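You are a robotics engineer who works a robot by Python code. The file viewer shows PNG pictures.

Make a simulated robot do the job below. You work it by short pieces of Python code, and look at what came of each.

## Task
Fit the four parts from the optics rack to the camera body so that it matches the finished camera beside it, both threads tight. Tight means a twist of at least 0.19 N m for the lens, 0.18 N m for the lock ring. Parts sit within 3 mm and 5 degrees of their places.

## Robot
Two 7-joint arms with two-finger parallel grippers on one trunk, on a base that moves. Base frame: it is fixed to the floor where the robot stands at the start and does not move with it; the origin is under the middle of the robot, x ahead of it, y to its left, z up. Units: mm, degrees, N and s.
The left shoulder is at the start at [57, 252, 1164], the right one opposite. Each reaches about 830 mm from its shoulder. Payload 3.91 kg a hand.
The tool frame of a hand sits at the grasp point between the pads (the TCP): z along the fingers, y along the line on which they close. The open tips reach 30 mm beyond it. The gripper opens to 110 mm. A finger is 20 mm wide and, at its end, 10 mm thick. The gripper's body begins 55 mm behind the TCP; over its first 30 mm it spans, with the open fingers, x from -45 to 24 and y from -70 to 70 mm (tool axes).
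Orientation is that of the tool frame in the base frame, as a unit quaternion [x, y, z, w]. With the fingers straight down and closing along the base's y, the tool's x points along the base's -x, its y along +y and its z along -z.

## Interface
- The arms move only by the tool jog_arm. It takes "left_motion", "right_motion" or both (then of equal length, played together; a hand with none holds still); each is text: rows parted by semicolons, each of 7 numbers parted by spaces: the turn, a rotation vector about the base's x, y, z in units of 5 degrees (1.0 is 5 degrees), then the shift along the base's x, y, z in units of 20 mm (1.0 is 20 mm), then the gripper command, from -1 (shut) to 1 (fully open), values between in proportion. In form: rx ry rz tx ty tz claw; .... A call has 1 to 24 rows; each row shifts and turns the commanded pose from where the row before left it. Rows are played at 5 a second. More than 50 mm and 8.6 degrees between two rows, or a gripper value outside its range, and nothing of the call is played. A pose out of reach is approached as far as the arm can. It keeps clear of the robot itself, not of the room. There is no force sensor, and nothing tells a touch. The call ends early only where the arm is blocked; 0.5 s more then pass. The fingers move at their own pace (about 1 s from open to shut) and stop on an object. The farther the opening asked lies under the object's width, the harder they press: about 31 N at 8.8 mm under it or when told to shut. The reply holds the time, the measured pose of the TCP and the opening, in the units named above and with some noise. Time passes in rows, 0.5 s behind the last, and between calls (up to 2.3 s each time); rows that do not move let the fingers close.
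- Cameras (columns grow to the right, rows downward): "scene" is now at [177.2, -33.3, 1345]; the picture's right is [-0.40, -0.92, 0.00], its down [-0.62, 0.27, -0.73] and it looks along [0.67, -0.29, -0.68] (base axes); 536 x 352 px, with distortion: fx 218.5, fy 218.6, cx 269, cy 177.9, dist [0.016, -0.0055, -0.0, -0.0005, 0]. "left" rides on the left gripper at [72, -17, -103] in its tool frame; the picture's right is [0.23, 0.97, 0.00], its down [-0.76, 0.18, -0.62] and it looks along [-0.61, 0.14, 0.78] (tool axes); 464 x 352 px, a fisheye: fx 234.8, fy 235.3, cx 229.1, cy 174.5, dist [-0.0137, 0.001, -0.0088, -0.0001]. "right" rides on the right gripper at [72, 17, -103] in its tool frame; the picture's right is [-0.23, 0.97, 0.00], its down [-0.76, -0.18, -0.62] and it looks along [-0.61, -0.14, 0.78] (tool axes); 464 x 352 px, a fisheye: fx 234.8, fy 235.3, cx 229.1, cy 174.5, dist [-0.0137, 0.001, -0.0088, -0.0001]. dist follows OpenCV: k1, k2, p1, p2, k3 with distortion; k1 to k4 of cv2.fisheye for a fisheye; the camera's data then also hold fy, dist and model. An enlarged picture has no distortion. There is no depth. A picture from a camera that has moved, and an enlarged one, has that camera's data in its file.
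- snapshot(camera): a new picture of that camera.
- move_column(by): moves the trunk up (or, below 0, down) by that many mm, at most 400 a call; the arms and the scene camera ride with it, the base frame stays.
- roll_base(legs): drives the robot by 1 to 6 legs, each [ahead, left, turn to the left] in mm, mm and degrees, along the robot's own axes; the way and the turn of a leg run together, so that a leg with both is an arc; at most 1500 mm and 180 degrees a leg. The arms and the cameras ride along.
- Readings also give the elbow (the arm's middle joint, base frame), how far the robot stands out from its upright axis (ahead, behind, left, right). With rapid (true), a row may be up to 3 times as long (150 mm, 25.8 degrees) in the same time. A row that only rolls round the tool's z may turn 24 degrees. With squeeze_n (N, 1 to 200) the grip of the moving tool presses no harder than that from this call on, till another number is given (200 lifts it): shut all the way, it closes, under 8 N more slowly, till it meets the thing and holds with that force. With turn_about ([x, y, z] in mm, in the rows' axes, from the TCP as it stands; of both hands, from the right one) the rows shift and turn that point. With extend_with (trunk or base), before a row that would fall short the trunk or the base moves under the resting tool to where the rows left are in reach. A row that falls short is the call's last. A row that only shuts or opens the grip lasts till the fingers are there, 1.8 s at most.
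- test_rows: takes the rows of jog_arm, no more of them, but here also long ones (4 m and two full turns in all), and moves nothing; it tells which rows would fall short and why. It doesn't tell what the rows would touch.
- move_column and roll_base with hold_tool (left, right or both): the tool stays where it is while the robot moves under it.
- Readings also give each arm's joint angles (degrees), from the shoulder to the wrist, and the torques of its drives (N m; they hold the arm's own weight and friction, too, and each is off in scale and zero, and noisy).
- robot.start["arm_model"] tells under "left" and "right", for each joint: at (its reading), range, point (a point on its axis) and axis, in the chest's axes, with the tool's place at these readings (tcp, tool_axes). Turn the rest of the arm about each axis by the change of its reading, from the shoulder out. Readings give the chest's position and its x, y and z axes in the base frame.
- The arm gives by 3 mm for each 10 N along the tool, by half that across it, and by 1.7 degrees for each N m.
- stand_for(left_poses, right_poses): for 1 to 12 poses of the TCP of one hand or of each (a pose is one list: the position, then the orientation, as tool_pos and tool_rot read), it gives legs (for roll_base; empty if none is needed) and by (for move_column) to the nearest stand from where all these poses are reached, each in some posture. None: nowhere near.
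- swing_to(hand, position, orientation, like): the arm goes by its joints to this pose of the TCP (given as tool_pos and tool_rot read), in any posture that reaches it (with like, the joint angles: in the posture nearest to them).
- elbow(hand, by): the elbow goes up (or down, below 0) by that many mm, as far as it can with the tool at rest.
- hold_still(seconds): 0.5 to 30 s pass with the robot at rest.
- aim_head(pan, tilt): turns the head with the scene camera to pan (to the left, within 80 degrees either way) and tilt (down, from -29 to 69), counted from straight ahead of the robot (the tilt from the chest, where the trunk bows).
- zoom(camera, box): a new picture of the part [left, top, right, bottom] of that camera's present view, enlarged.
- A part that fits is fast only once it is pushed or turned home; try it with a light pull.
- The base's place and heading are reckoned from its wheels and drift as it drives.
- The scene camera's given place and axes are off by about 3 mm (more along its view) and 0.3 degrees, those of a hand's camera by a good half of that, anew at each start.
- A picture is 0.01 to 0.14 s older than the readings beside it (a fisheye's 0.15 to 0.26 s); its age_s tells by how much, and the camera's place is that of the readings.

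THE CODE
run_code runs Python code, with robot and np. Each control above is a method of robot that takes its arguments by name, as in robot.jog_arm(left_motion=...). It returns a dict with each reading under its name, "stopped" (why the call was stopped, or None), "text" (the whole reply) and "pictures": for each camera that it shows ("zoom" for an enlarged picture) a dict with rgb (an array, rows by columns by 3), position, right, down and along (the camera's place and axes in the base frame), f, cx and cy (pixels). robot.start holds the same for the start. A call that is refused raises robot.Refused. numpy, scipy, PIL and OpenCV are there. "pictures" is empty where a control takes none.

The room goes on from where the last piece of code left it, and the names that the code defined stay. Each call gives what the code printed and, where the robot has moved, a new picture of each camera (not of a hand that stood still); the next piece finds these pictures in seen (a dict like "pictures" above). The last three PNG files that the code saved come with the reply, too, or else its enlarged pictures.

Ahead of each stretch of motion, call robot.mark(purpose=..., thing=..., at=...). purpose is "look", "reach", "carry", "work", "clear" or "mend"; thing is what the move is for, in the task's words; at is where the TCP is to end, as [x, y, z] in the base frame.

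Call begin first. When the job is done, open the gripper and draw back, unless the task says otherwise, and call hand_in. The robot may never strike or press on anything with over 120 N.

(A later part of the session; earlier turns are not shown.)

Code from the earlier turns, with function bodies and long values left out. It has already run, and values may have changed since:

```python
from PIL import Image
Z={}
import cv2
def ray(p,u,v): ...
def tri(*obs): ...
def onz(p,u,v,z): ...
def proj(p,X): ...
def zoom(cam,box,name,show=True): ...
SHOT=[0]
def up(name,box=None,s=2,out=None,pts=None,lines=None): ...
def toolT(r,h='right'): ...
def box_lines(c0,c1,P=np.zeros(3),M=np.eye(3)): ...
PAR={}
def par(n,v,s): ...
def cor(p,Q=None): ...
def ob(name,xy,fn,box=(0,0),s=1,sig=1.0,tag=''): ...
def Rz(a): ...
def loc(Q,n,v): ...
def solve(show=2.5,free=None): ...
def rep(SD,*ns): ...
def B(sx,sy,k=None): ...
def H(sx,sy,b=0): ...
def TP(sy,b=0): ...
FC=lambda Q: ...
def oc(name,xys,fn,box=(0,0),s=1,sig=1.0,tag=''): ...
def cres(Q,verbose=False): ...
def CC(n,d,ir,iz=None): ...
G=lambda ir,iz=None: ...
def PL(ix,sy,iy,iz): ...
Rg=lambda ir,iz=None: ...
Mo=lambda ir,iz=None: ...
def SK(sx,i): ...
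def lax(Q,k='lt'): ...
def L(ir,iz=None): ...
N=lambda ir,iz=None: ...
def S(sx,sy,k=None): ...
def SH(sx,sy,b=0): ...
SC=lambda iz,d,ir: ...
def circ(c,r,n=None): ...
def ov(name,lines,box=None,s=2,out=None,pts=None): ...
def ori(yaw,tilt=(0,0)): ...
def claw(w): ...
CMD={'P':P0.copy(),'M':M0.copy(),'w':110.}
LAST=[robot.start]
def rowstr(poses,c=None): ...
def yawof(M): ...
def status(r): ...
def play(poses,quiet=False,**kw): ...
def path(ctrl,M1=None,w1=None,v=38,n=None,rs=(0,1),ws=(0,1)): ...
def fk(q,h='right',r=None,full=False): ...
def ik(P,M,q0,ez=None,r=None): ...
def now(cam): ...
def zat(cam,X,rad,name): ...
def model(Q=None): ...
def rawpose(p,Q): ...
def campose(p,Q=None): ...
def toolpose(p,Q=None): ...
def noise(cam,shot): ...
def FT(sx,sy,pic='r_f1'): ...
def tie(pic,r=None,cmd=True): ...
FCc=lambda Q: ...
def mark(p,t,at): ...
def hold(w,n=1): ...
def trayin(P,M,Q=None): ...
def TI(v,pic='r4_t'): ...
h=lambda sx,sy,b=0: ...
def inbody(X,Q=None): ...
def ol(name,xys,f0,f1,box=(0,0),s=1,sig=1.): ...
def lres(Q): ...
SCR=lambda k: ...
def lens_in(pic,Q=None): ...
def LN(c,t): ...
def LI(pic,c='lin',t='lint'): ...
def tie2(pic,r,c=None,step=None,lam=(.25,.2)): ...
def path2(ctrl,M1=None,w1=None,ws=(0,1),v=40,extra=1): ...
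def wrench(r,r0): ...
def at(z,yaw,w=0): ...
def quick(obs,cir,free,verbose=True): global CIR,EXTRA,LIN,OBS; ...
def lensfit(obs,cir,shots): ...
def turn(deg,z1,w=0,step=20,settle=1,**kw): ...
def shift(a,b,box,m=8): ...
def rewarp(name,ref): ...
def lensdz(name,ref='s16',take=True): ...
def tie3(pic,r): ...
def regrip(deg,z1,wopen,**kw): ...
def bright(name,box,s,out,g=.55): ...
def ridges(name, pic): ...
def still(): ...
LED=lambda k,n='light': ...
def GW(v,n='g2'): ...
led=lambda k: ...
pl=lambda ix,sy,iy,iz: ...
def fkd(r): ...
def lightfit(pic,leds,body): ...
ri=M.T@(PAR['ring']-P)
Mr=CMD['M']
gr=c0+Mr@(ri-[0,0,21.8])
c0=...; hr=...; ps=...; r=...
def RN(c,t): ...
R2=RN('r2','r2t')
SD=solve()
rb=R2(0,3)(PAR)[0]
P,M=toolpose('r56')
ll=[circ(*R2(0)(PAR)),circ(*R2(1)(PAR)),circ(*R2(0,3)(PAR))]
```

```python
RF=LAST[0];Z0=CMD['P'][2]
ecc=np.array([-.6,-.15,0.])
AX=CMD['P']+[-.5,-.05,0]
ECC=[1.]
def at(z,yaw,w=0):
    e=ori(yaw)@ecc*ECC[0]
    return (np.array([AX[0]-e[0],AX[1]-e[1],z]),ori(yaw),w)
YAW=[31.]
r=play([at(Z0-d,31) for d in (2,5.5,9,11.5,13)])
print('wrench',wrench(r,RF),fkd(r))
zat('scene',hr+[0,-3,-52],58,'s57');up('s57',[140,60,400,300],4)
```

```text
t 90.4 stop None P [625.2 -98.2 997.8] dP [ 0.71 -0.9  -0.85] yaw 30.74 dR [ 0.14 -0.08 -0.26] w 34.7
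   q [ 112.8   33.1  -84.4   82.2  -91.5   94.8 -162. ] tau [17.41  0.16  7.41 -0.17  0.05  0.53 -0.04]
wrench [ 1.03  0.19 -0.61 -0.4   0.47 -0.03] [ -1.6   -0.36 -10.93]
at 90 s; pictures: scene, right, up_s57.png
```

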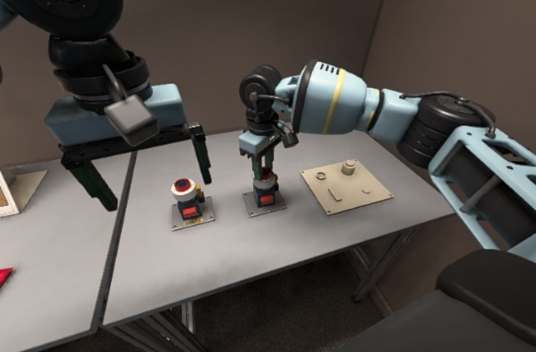

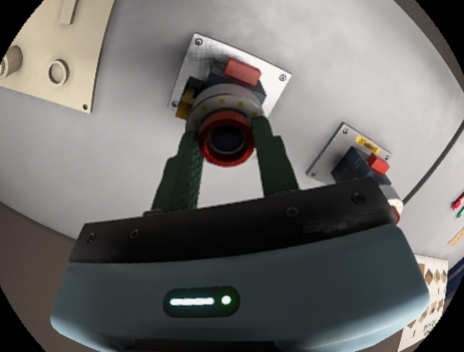

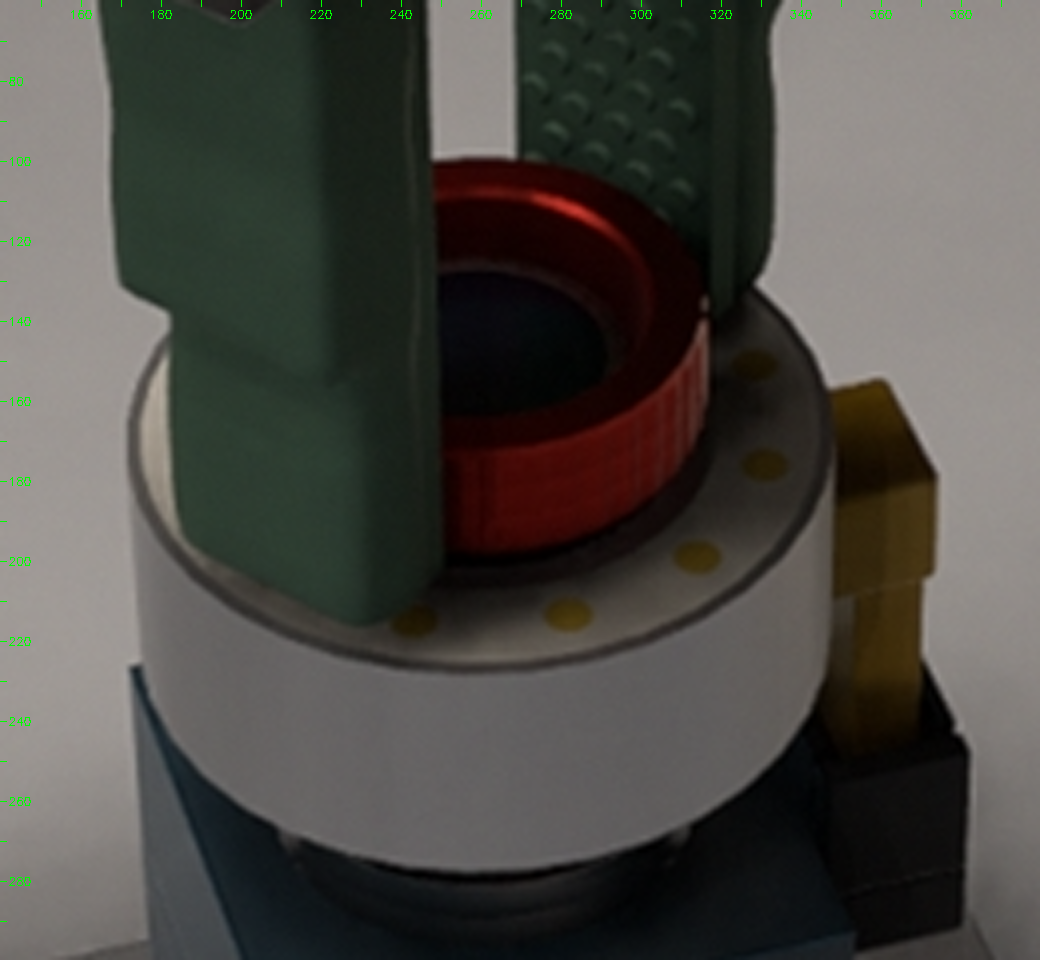

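```python
from scipy import ndimage as ndi
def ringz(name,take=True):
    if take: zat('scene',PAR['body'][:3]+[0,0,40],42,name)
    p=cor(name);im=cv2.resize(p['rgb'].astype(np.float32),None,fx=3,fy=3,interpolation=cv2.INTER_CUBIC)
    Rr,Gg,Bb=im[...,0],im[...,1],im[...,2]
    yel=(Bb<.6*Gg)&(Gg>.6*Rr)&(Rr>Gg)&(Rr>35);lab,n=ndi.label(yel);L_=proj(p,np.array([GW(led(k),'g4')(PAR) for k in range(12)]));ds=[];ar=[]
    for i in range(1,n+1):
        ys,xs=np.nonzero(lab==i)
        if 700<len(xs)<3200:
            c=(np.array([xs.mean(),ys.mean()])+.5)/3-.5;d=c-L_;j=np.linalg.norm(d,axis=1).argmin()
            if np.linalg.norm(d[j])<8: ds.append(d[j])
    off=np.median(ds,0)
    red=(Rr>2.2*Gg)&(Rr>22);out=[]
    for z0,angs,sgn in ((45.,np.arange(125,195,4),1),):
        for a_ in np.radians(angs):
            zs=np.arange(52,39,-.05);X=PAR['lf'][:2]+18.16*np.array([np.cos(a_),np.sin(a_)])
            uv=proj(p,np.c_[np.tile(X,(len(zs),1)),PAR['body'][2]+zs])+off;ij=np.round((uv+.5)*3-.5).astype(int)
            rr_=(Rr-Gg)[ij[:,1],ij[:,0]];m=red[ij[:,1],ij[:,0]]
            if m[:60].all() and not m[-10:].any():
                k=np.nonzero(m)[0].max();ref=np.median(rr_[max(k-50,0):k-15]);kk=np.nonzero(rr_[:k+15]>ref/2)[0].max();out.append(zs[kk])
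    print(name,'leds',len(ds),'ring bottom over light %.2f'%(np.median(out)-(PAR['g4'][2]-PAR['body'][2])) if out else 'hidden',len(out),'sd %.2f'%np.std(out) if out else '')
ringz('s57b')
mark('work','lock ring',[AX[0],AX[1],Z0-16])
r=play([at(Z0-14,31),at(Z0-14.6,31)],squeeze_n=12);print(wrench(r,RF),fkd(r));ringz('s58')
r=turn(71,Z0-14.9,step=23.9,settle=0);ringz('s59');up('s59')
```

```text
s57b leds 3 ring bottom over light 2.92 11 sd 0.29
t 90.9 stop None P [625.1 -96.  997.2] dP [0.61 1.3  0.15] yaw 30.74 dR [ 0.03 -0.11 -0.26] w 35.3
   q [ 112.7   33.2  -84.4   82.2  -91.6   94.6 -162. ] tau [16.36  0.41  6.68 -0.48 -0.15  0.53 -0.11]
[ 2.26 -0.29 -2.82 -0.44  0.55  0.04] [ -1.18  -0.84 -11.75]
s58 leds 3 ring bottom over light 2.07 11 sd 0.17
t 92.0 stop None P [624.8 -95.6 997. ] dP [0.09 1.02 0.25] yaw -39.73 dR [ 0.1  -0.4   0.27] w 35.3
   q [111.7  33.1 -82.8  82.6 -92.9  95.4 -91.2] tau [15.33  0.65  6.35  0.61  0.39  0.48  0.05]
   wrench [-5.02 -1.21 -4.45  0.13 -0.46 -0.12] fk [ -1.54   0.26 -11.53] cmd dz -14.90
s59 leds 5 ring bottom over light 1.77 18 sd 0.11
at 92 s; pictures: scene, right, up_s59.png
```

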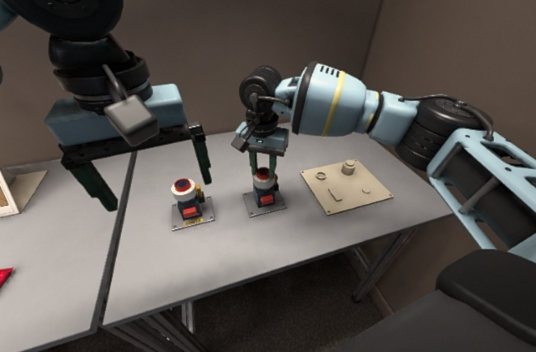

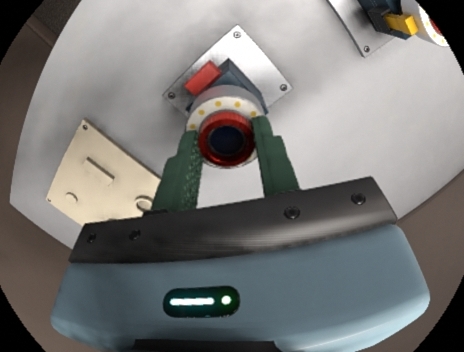

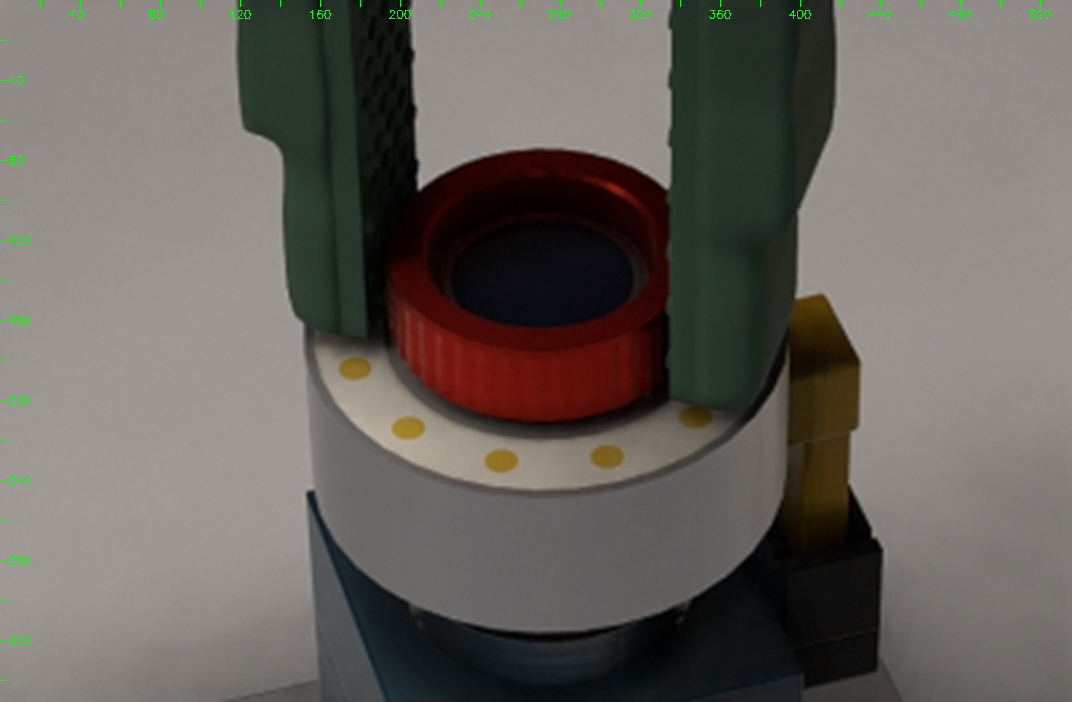

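```python
r=turn(255,Z0-15.2,step=23.9,settle=0);ringz('s60');up('s60')
zat('right',CMD['P']+[0,0,-30],40,'r60');up('r60')
```

```text
t 94.6 stop None P [625.2 -96.9 997. ] dP [0.51 0.7  0.55] yaw 64.68 dR [ 0.04  0.16 -0.32] w 35.3
   q [111.6  32.8 -81.6  82.  -93.1  96.6 164.1] tau [16.3  -0.03  7.12  0.7  -0.07  0.11  0.02]
   wrench [-3.56  0.16 -3.34 -0.15 -0.76 -0.09] fk [ -0.45  -0.66 -12.19] cmd dz -15.20
s60 leds 3 ring bottom over light 2.32 1 sd 0.00
at 95 s; pictures: scene, right, up_s60.png, up_r60.png
```

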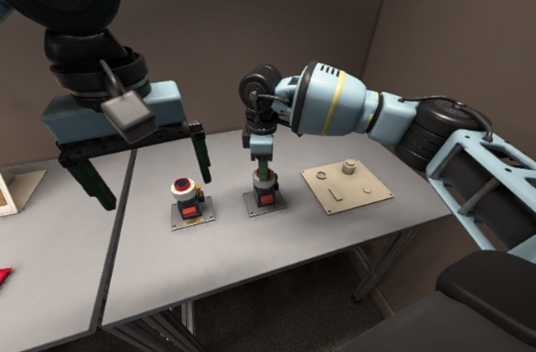

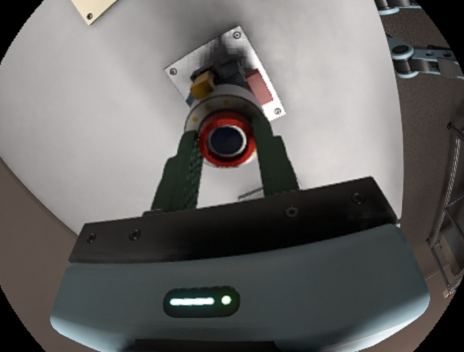

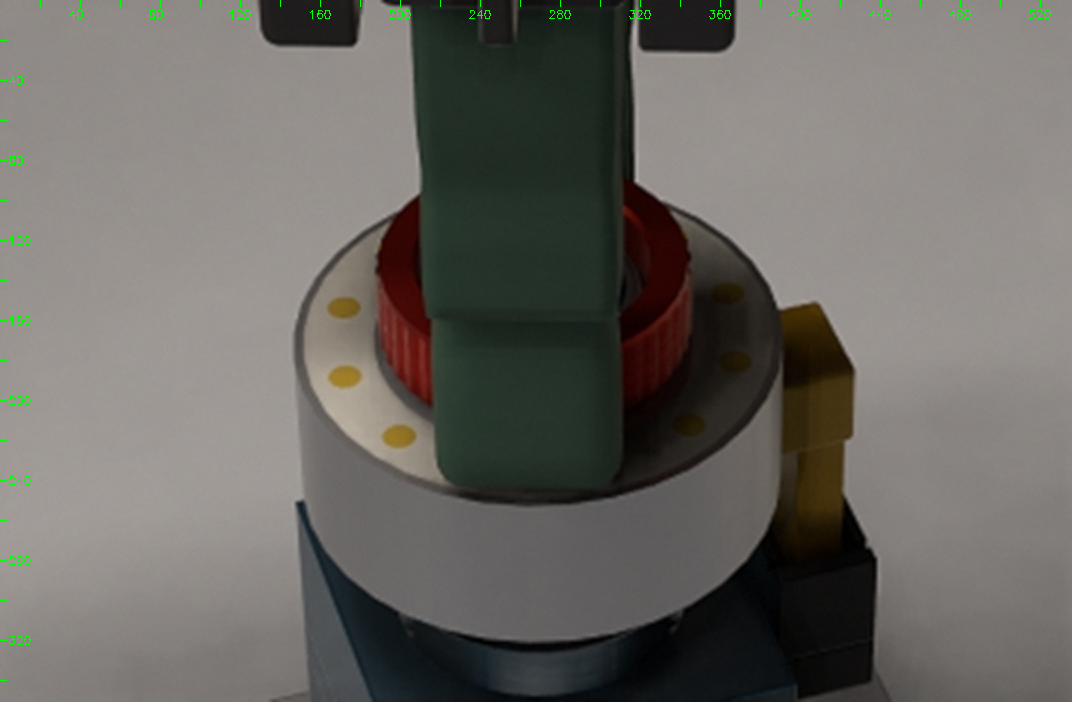

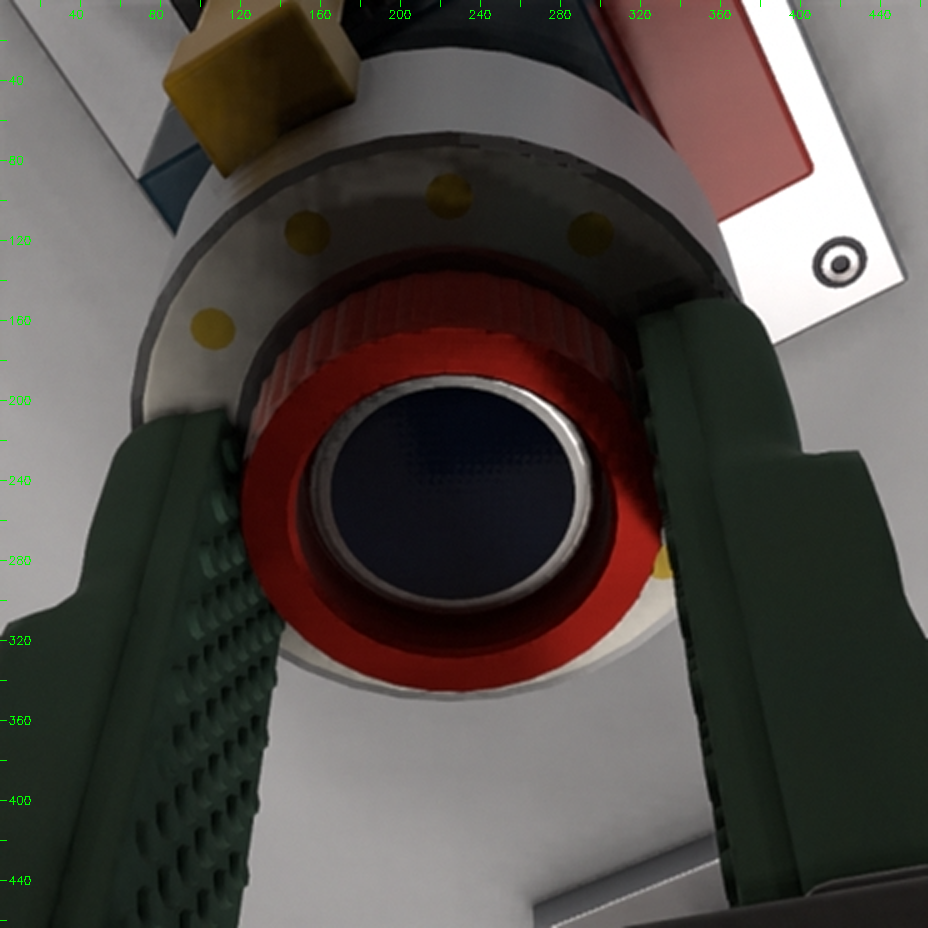

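```python
ECC[0]=0.
def regrip(deg,z1,wopen,**kw):
    z0=CMD['P'][2];y0=YAW[0]
    r=play(hold(wopen),quiet=True,**kw)
    if r['right_gripper_width']<wopen-3: print('not open',r['right_gripper_width']);return None
    n=int(np.ceil(deg/23.9))
    ps=[at(z0+(z1-z0)*min(1,(i+1)/3),y0+deg*(i+1)/n,wopen) for i in range(n)]
    ps+=[ps[-1],at(z1,y0+deg,0)]
    r=play(ps);YAW[0]=y0+deg;return r
r=regrip(327,Z0-13.6,46);print(fkd(r));ringz('s62');up('s62')
```

```text
t 99.5 stop None P [624.8 -97.4 996.5] dP [-0.28 -0.28 -1.55] yaw 32.27 dR [-0.25  0.05  0.27] w 35.6
   q [ 113.7   33.   -85.    82.2  -91.1   94.8 -163.2] tau [17.86 -0.17  7.88 -0.2   0.11  0.   -0.02]
[ -1.15  -0.5  -12.68]
s62 leds 3 ring bottom over light 1.47 11 sd 0.29
at 100 s; pictures: scene, right, up_s62.png
```

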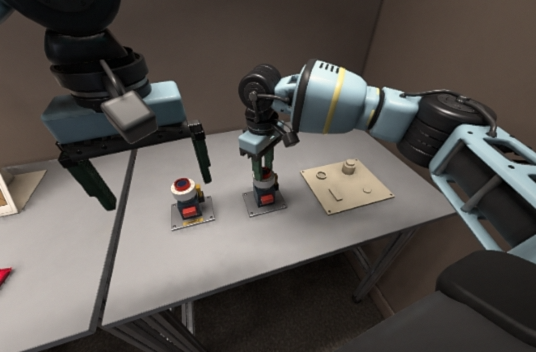

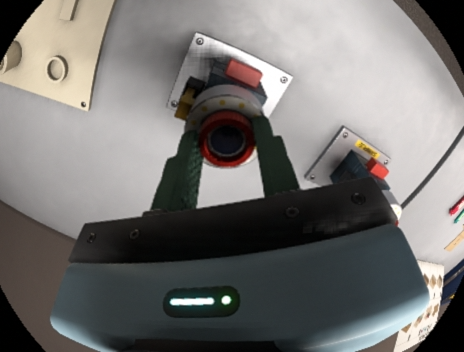

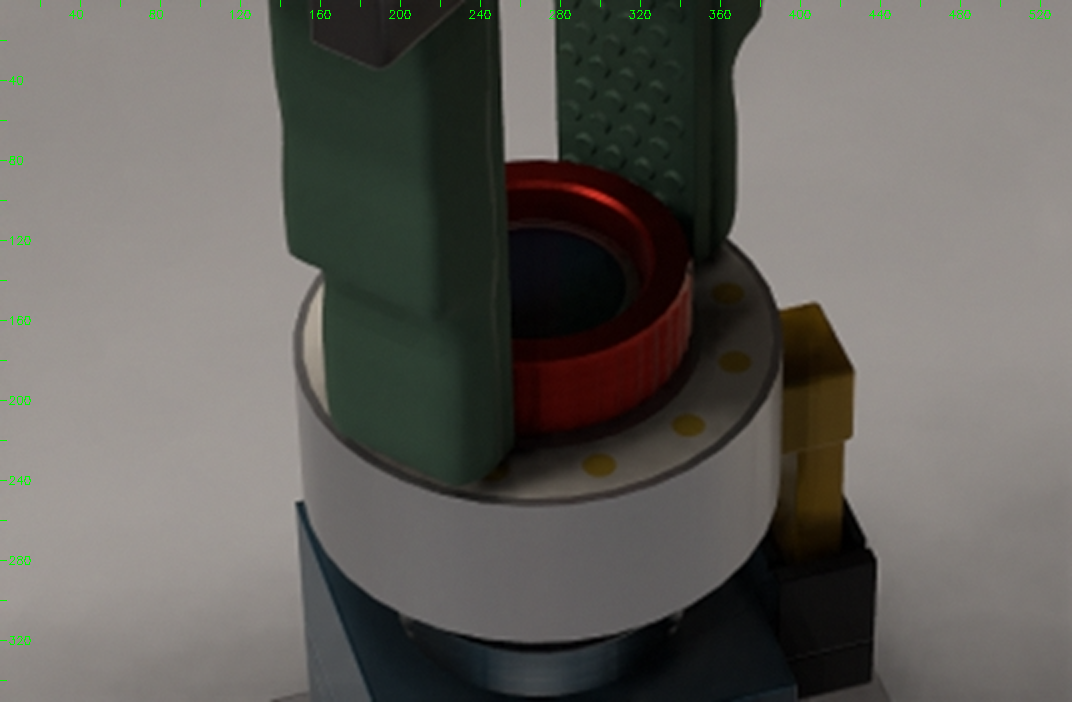

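```python
r=turn(327,Z0-14.5,step=23.9,settle=0)
if r['right_joint torques'][6]<.12:
    r=regrip(327,Z0-14.0,46);print(fkd(r));ringz('s65');up('s65')
```

```text
t 102.7 stop None P [625.1 -96.9 994.7] dP [ 0.02  0.22 -2.45] yaw 64.93 dR [ 0.15 -0.45 -0.07] w 35.6
   q [110.9  33.  -81.1  82.5 -93.8  96.5 164. ] tau [16.19  1.74  6.45  0.21 -0.17  0.62  0.04]
   wrench [-5.08 -3.27 -3.58  0.05 -0.8  -0.11] fk [ -0.26  -0.79 -13.15] cmd dz -14.50
t 107.5 stop None P [626.  -96.3 996.1] dP [ 0.92  0.82 -1.55] yaw 32.16 dR [ 0.03 -0.11  0.16] w 35.6
   q [ 112.2   33.1  -83.5   82.3  -92.2   95.1 -163.2] tau [17.88 -0.19  7.5   0.1   0.05  0.02 -0.04]
[ -1.79  -0.18 -13.75]
s65 leds 3 ring bottom over light 0.77 11 sd 0.68
at 108 s; pictures: scene, up_s65.png
```

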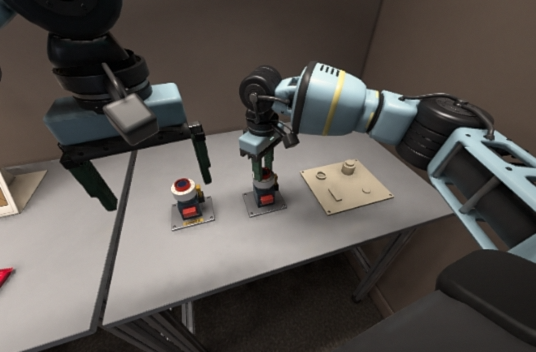

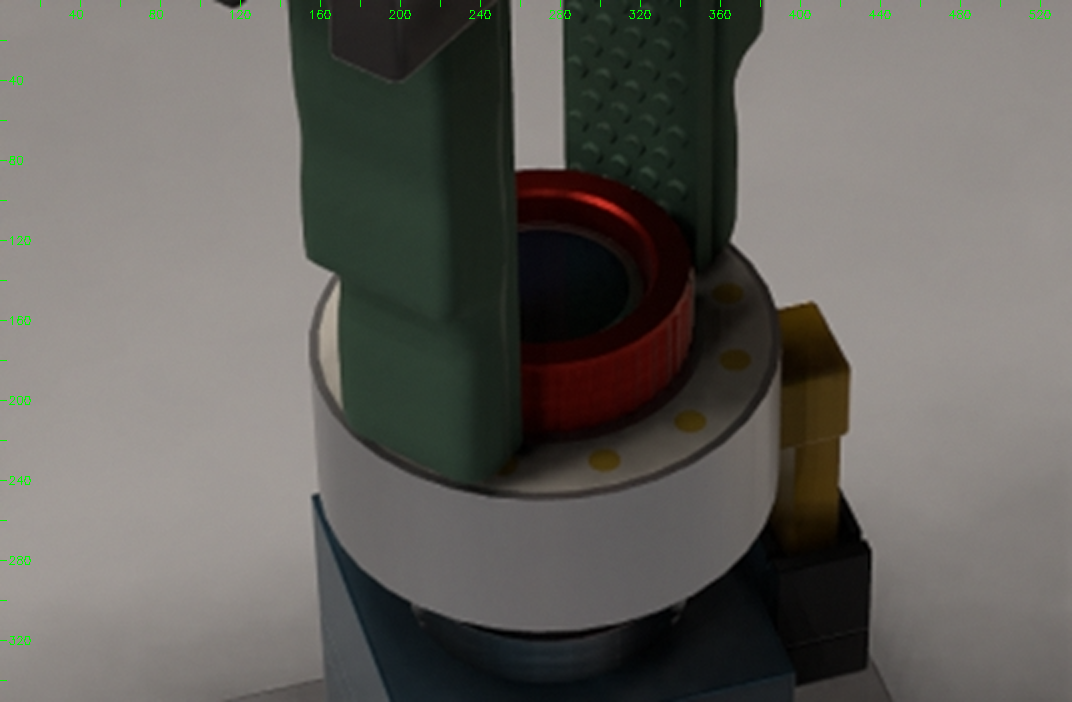

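```python
for d in (140,47,47,47,46):
    r=turn(d,CMD['P'][2]-d/360*.7,step=23.9,settle=0)
    if r['right_joint torques'][6]>.12: break
ringz('s66');up('s66')
```

```text
t 109.1 stop None P [624.7 -95.7 996.2] dP [-0.38  1.42 -1.18] yaw -107.82 dR [-0.09 -0.07  0.18] w 35.6
   q [111.7  32.9 -82.9  82.1 -92.8  95.5 -23.2] tau [17.52  1.21  7.7   0.02 -0.02  0.42 -0.08]
   wrench [-2.27 -2.26 -0.61  0.1  -0.28  0.01] fk [ -0.39   0.71 -12.61] cmd dz -14.27
t 110.0 stop None P [624.5 -96.2 996.1] dP [-0.58  0.92 -1.19] yaw -154.82 dR [ 0.14 -0.09  0.18] w 35.6
   q [111.5  33.1 -82.9  82.2 -92.7  95.3  23.6] tau [17.45  1.47  7.74 -0.01 -0.21  0.4  -0.01]
   wrench [-2.86 -2.7  -0.84  0.08 -0.55 -0.06] fk [ -1.38  -0.97 -13.63] cmd dz -14.36
t 110.8 stop None P [624.5 -96.  996. ] dP [-0.58  1.12 -1.2 ] yaw 158.21 dR [-0.04 -0.22  0.21] w 35.3
   q [110.7  32.8 -81.6  82.2 -93.7  96.1  70.8] tau [17.65  0.1   7.71  0.06 -0.16  0.11 -0.08]
   wrench [ 0.16  0.14 -0.97 -0.22 -0.13  0.01] fk [ -1.26   0.18 -13.38] cmd dz -14.46
t 111.7 stop None P [624.5 -95.9 995.9] dP [-0.58  1.22 -1.21] yaw 111.35 dR [-0.13 -0.19  0.35] w 35.3
   q [111.8  32.9 -82.3  82.4 -93.1  96.1 117.8] tau [17.93  1.02  8.19  0.22  0.04  0.59  0.04]
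   wrench [-3.24 -1.82  0.81 -0.06 -0.3  -0.11] fk [ -1.05   1.43 -13.54] cmd dz -14.55
t 112.6 stop None P [625.7 -97.  995.8] dP [ 0.62  0.12 -1.22] yaw 64.93 dR [ 0.03 -0.25 -0.07] w 35.0
   q [110.9  33.  -80.8  82.5 -93.9  96.9 164. ] tau [17.57  0.56  7.92  0.55 -0.29  0.05  0.03]
   wrench [-3.76 -0.99 -1.23 -0.03 -1.01 -0.1 ] fk [ -1.29   0.18 -12.93] cmd dz -14.64
s66 leds 3 hidden 0
at 113 s; pictures: scene, right, up_s66.png
```

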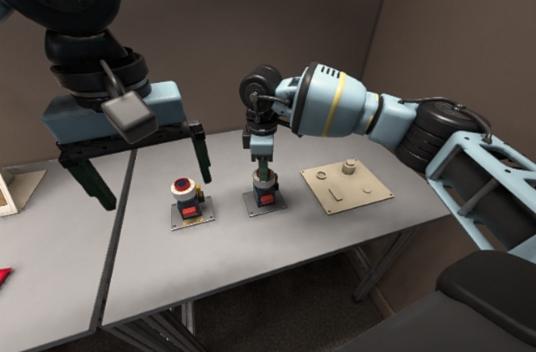

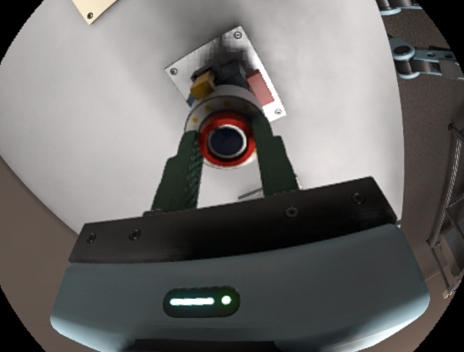

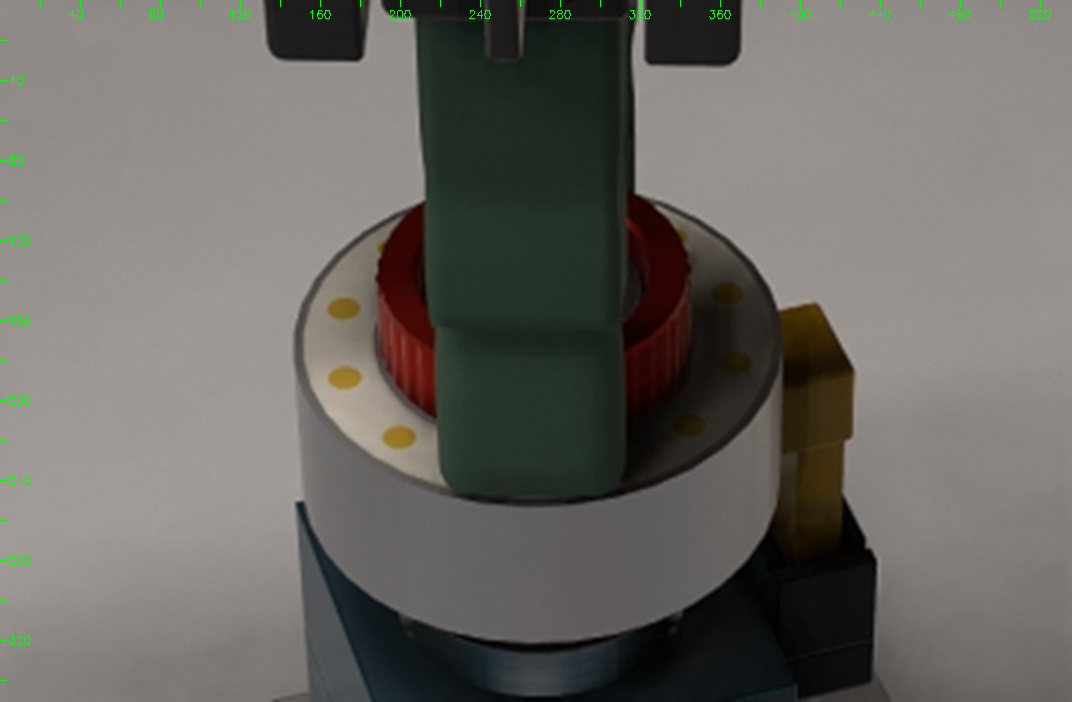

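```python
r=regrip(190,Z0-14.2,46);print(fkd(r));ringz('s67')
for d in (47,47,47,40):
    r=turn(d,CMD['P'][2]-.05,step=23.9,settle=0)
    if r['right_joint torques'][6]>.12: break
ringz('s68');up('s68')
```

```text
t 116.3 stop None P [625.9 -96.9 996.1] dP [ 0.82  0.22 -1.35] yaw -104.70 dR [-0.16  0.02  0.3 ] w 35.1
   q [112.7  33.  -83.8  82.2 -92.   95.3 -26.4] tau [17.72 -0.6   7.85  0.03  0.03  0.05 -0.05]
[ -1.1    0.8  -12.93]
s67 leds 4 ring bottom over light 0.22 3 sd 0.07
t 117.6 stop None P [625.6 -96.7 996. ] dP [ 0.52  0.42 -1.4 ] yaw -151.65 dR [-0.08  0.33  0.35] w 35.1
   q [112.   32.9 -82.6  82.2 -92.6  96.   20.6] tau [18.79  1.47  9.02  0.14 -0.19  0.38 -0.11]
   wrench [-3.14 -3.01  2.2   0.17 -0.61  0.04] fk [ -1.14   1.43 -12.48] cmd dz -14.25
t 118.4 stop None P [626.  -96.6 996.7] dP [ 0.92  0.52 -0.65] yaw 161.36 dR [0.24 0.08 0.36] w 35.5
   q [112.5  33.  -82.9  82.2 -92.1  95.8  67.7] tau [19.6   0.04  8.83 -0.13 -0.28  0.28  0.05]
   wrench [ 1.27  0.61  2.97 -0.5   0.11 -0.12] fk [ -0.88   1.34 -11.82] cmd dz -14.30
t 119.7 stop None P [626.  -97.  998.9] dP [0.92 0.12 1.6 ] yaw 114.34 dR [-0.16 -0.03  0.34] w 35.6
   q [111.9  32.8 -81.9  82.1 -93.   96.6 114.6] tau [16.65 -0.1   6.93 -0.55 -0.14 -0.03 -0.02]
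   wrench [ 3.53  1.02 -3.16 -0.27  0.43 -0.05] fk [ -0.67   0.92 -11.37] cmd dz -14.35
t 120.7 stop None P [624.  -98.  996.6] dP [-1.08 -0.88 -0.65] yaw 74.15 dR [-0.09 -0.07  0.15] w 35.2
   q [111.1  32.9 -81.7  82.2 -93.5  96.4 154.7] tau [17.74  1.22  7.06  0.58  0.08  0.37  0.  ]
   wrench [-5.48 -2.34 -1.33  0.2  -0.85 -0.07] fk [ -1.52  -0.69 -12.55] cmd dz -14.40
s68 leds 4 ring bottom over light 0.02 2 sd 0.05
at 121 s; pictures: scene, right, up_s68.png
```

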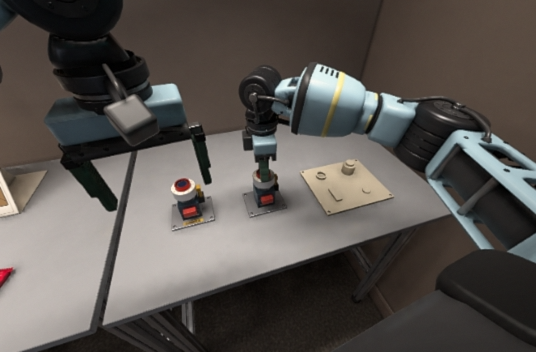

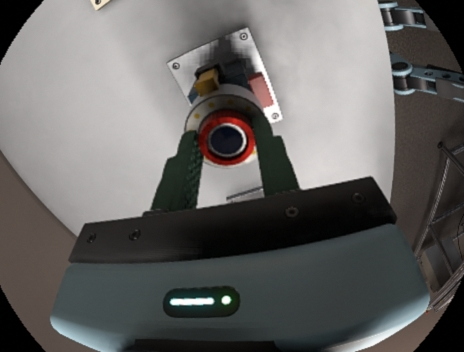

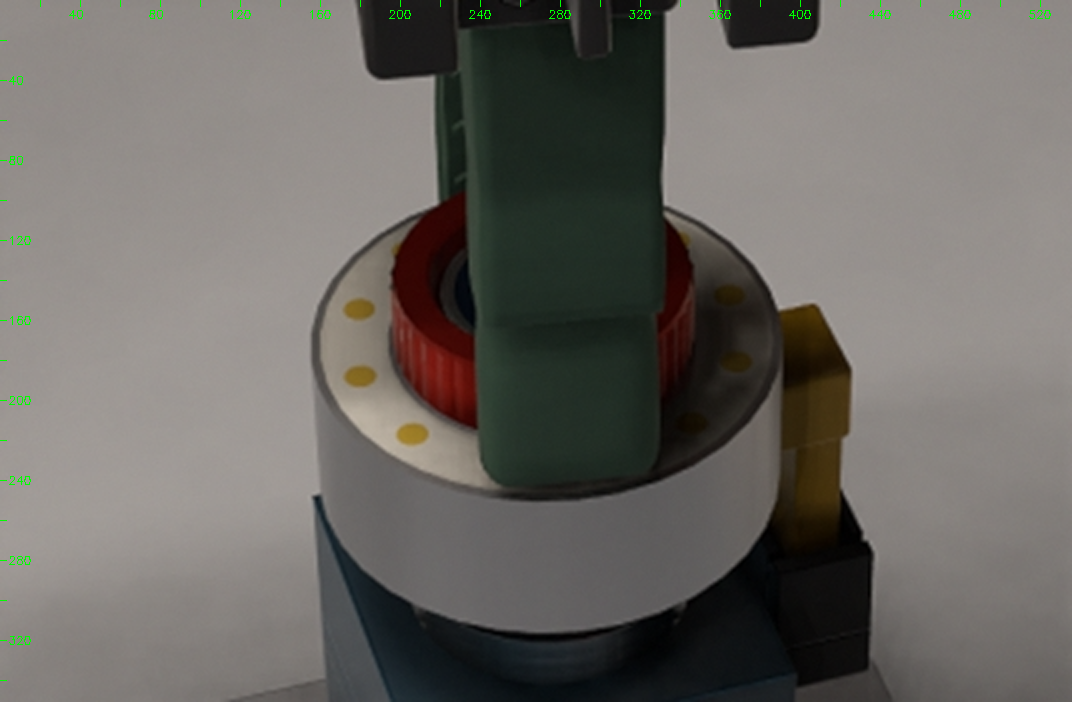

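```python
def ringprof(pic,a0,a1,step=.2):
    p=cor(pic);c=np.r_[PAR['lf'][:2],PAR['g4'][2]+5];an=np.radians(np.arange(a0,a1,step));prof=0
    im=p['rgb'].astype(np.float32).mean(2)
    for dz in (-2,-1,0,1,2):
        uv=proj(p,c+np.stack([18.1*np.cos(an),18.1*np.sin(an),dz+0*an],1)).astype(np.float32)
        prof=prof+cv2.remap(im,uv[None,:,0],uv[None,:,1],cv2.INTER_CUBIC)[0]
    prof=prof/cv2.GaussianBlur(prof[None],(0,0),25)[0]-1
    return an,prof
def rphase(pic,a0,a1,k=None):
    an,prof=ringprof(pic,a0,a1);w=np.hanning(len(an))
    kb=max(((abs((w*prof*np.exp(1j*k_*an)).sum()),k_) for k_ in range(24,64)))[1];k=k or kb
    z=(w*prof*np.exp(1j*k*an)).sum();return kb,round(float(np.degrees(np.angle(z))/k),2),round(float(abs(z)),2)
print('s59',rphase('s59',105,200))
for k in ['s60','s66','s68']: print(k,rphase(k,98,130,44),rphase(k,98,130,40),rphase(k,98,130,42))
bright('s68',[170,80,370,260],5,'b1.png',.7)
zat('right',CMD['P']+[0,0,-30],34,'r68');bright('r68',None,2,'b2.png',.7)
zat('left',PAR['body'][:3]+[0,0,45],40,'l68');bright('l68',None,2,'b3.png',.7)
```

```text
s59 (39, -4.53, 4.21)
s60 (47, -3.83, 4.99) (47, 2.66, 4.36) (47, -0.74, 4.74)
s66 (37, 3.97, 5.8) (37, 2.11, 6.69) (37, -1.2, 6.31)
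s68 (38, -0.04, 4.05) (38, -2.49, 4.76) (38, 3.07, 4.49)
at 121 s; pictures: b1.png, b2.png, b3.png
```

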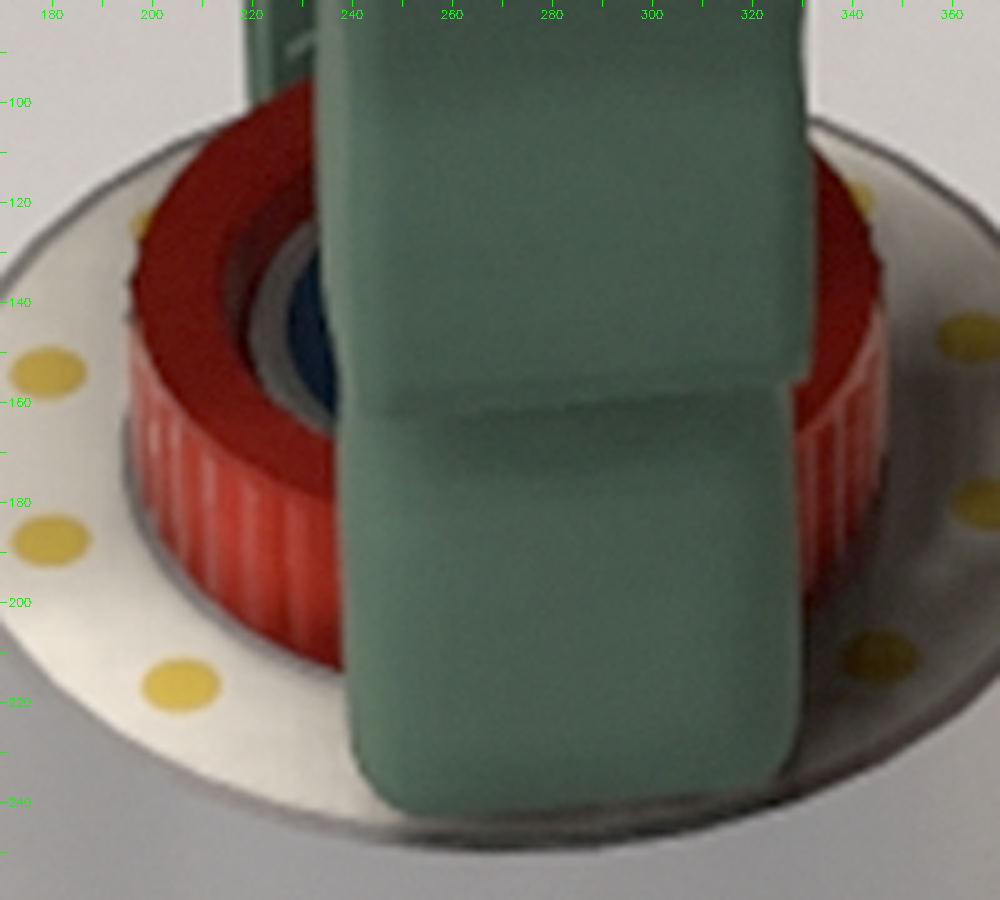

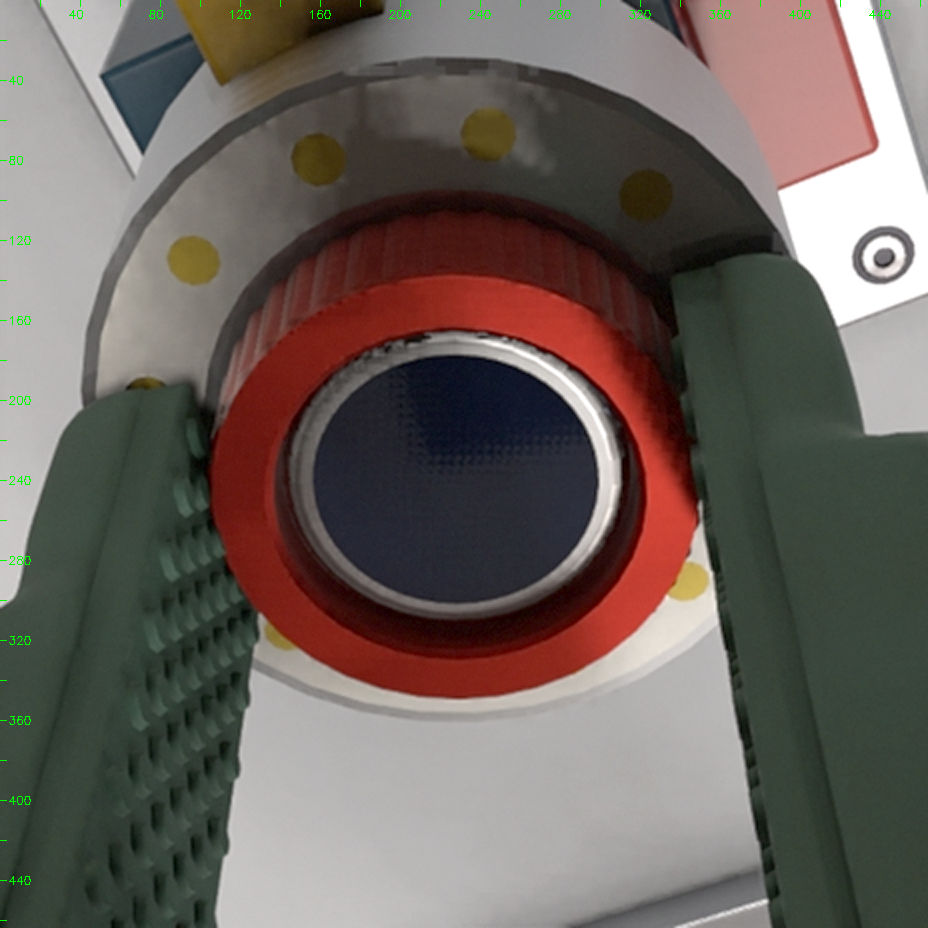

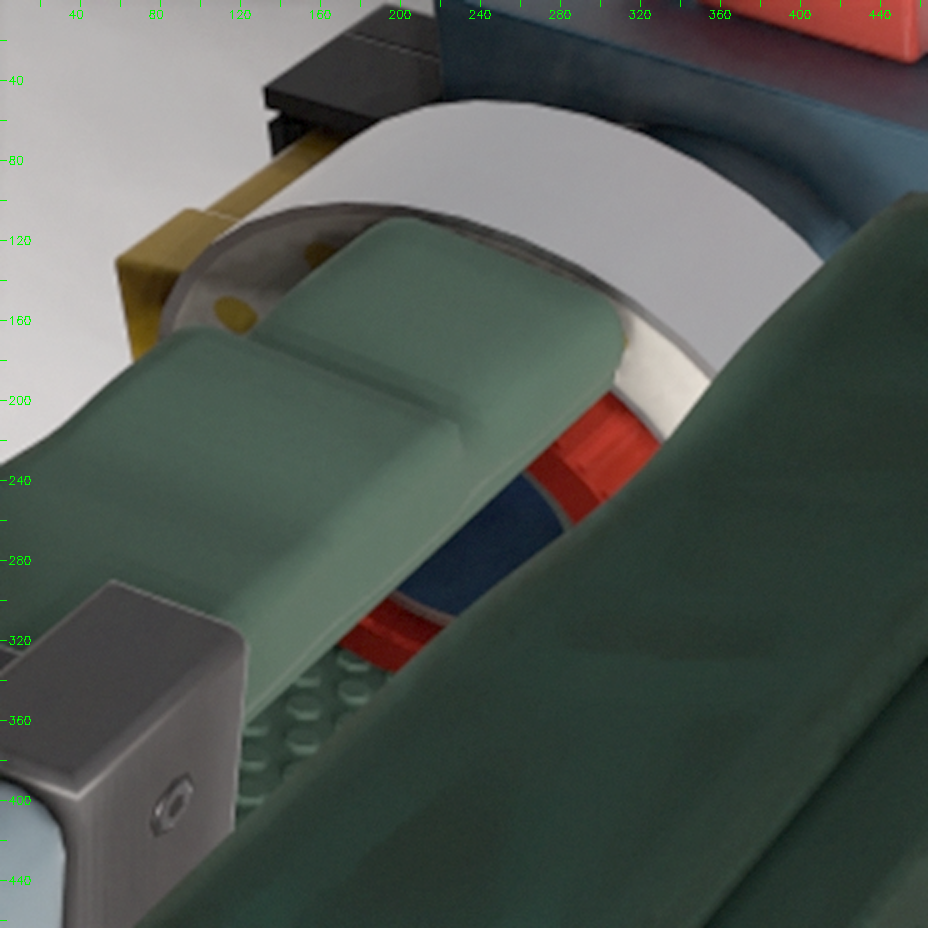

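```python
def ledoff(p):
    im=cv2.resize(p['rgb'].astype(np.float32),None,fx=3,fy=3,interpolation=cv2.INTER_CUBIC);Rr,Gg,Bb=im[...,0],im[...,1],im[...,2]
    yel=(Bb<.6*Gg)&(Gg>.6*Rr)&(Rr>Gg)&(Rr>35);lab,n=ndi.label(yel);L_=proj(p,np.array([GW(led(k),'g4')(PAR) for k in range(12)]));ds={}
    for i in range(1,n+1):
        ys,xs=np.nonzero(lab==i)
        if 700<len(xs)<3200:
            c=(np.array([xs.mean(),ys.mean()])+.5)/3-.5;d=c-L_;j=np.linalg.norm(d,axis=1).argmin()
            if np.linalg.norm(d[j])<8: ds[j]=d[j]
    return np.median(list(ds.values()),0)
def ringprof(pic,a0,a1,step=.2):
    p=cor(pic);off=ledoff(p);c=np.r_[PAR['lf'][:2],PAR['g4'][2]+5];an=np.radians(np.arange(a0,a1,step));prof=0
    im=p['rgb'].astype(np.float32).mean(2)
    for dz in (-2,-1,0,1,2):
        uv=(proj(p,c+np.stack([18.1*np.cos(an),18.1*np.sin(an),dz+0*an],1))+off).astype(np.float32)
        prof=prof+cv2.remap(im,uv[None,:,0],uv[None,:,1],cv2.INTER_CUBIC)[0]
    return an,prof/cv2.GaussianBlur(prof[None],(0,0),25)[0]-1
print('s59',rphase('s59',105,200,40))
for k in ['s60','s66','s68']: print(k,rphase(k,92,124,40))
for i in range(3):
    r=turn(3,CMD['P'][2],settle=1,**({'squeeze_n':25} if i==0 else {}))
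    nm='s7%d'%i;zat('scene',PAR['body'][:3]+[0,0,40],42,nm);print('   ridge',rphase(nm,92,122,40))
    if r['right_joint torques'][6]>.3: break
ims=[cv2.resize(Z[rewarp(k,'s68')]['rgb'][110:240,170:360],None,fx=3,fy=3,interpolation=cv2.INTER_CUBIC) for k in ['s68']+['s7%d'%j for j in range(i+1)]]
while len(ims)<4: ims.append(ims[-1]*0)
Image.fromarray(np.vstack([np.hstack(ims[:2]),np.hstack(ims[2:])])).save('cmp.png')
```

```text
s59 (39, 0.27, 3.9)
s60 (43, -4.25, 6.73)
s66 (40, 3.36, 7.46)
s68 (40, -1.55, 4.72)
t 121.3 stop None P [623.9 -98.5 996.5] dP [-1.18 -1.38 -0.75] yaw 71.20 dR [-0.16  0.03  0.2 ] w 34.5
   q [111.   32.8 -81.6  82.1 -93.5  96.5 157.6] tau [17.38 -0.25  7.78  0.11 -0.07  0.11  0.04]
   wrench [ 0.22  1.01 -1.08 -0.31 -0.04 -0.11] fk [ -1.88  -0.4  -12.83] cmd dz -14.40
   ridge (40, -1.56, 4.83)
t 121.8 stop None P [623.9 -98.4 996.5] dP [-1.18 -1.28 -0.75] yaw 68.56 dR [-0.1  -0.06  0.56] w 34.6
   q [111.   32.8 -81.5  82.1 -93.6  96.5 160.3] tau [17.47 -0.08  8.    0.15 -0.08  0.07  0.18]
   wrench [-0.79  0.82 -0.84 -0.23 -0.26 -0.25] fk [ -1.42  -0.35 -12.31] cmd dz -14.40
   ridge (40, -1.49, 5.51)
t 122.3 stop None P [623.9 -98.3 996.5] dP [-1.18 -1.18 -0.75] yaw 65.41 dR [-0.26 -0.03  0.41] w 34.6
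   q [110.9  32.8 -81.4  82.1 -93.7  96.6 163.4] tau [16.35  0.    7.04 -0.04  0.01  0.13  0.22]
   wrench [-0.36  0.85 -3.11 -0.23 -0.07 -0.29] fk [ -1.7   -0.57 -12.37] cmd dz -14.40
   ridge (41, -4.17, 7.2)
at 122 s; pictures: scene, right, cmp.png
```

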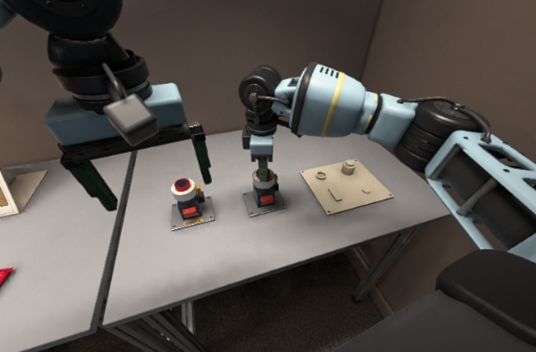

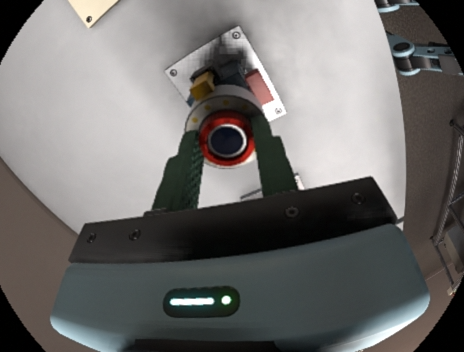

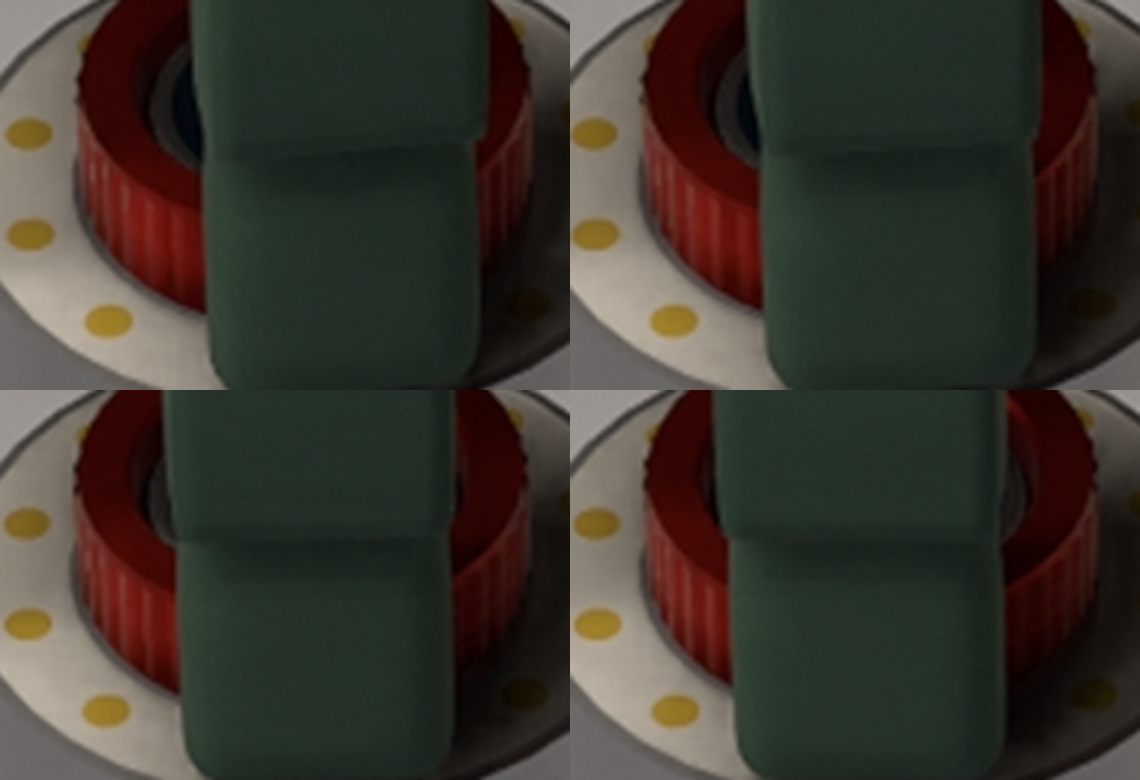

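```python
for i in range(2):
    r=turn(3.2,CMD['P'][2],settle=1,**({'squeeze_n':200} if i==0 else {}))
    nm='s8%d'%i;zat('scene',PAR['body'][:3]+[0,0,40],42,nm);print('   ridge',rphase(nm,90,118,40))
    if r['right_joint torques'][6]>.33: break
up(nm)
```

```text
t 122.8 stop None P [623.8 -98.2 996.5] dP [-1.28 -1.08 -0.75] yaw 62.10 dR [0.  0.  0.3] w 34.2
   q [110.8  32.8 -81.3  82.1 -93.7  96.6 166.7] tau [16.32  0.04  7.23  0.37 -0.07  0.08  0.21]
   wrench [-2.58  0.48 -3.16 -0.17 -0.58 -0.28] fk [ -1.73  -0.36 -12.76] cmd dz -14.40
   ridge (42, 1.78, 6.18)
t 123.3 stop None P [623.8 -98.2 996.5] dP [-1.28 -1.08 -0.75] yaw 59.08 dR [-0.1  -0.06  0.48] w 34.2
   q [110.8  32.8 -81.2  82.1 -93.8  96.7 169.8] tau [16.25 -0.42  7.12  0.   -0.02  0.08  0.24]
   wrench [ 0.31  1.74 -3.17 -0.38  0.01 -0.31] fk [ -1.54  -0.63 -12.29] cmd dz -14.40
   ridge (37, -1.03, 5.76)
at 123 s; pictures: scene, right, up_s81.png
```

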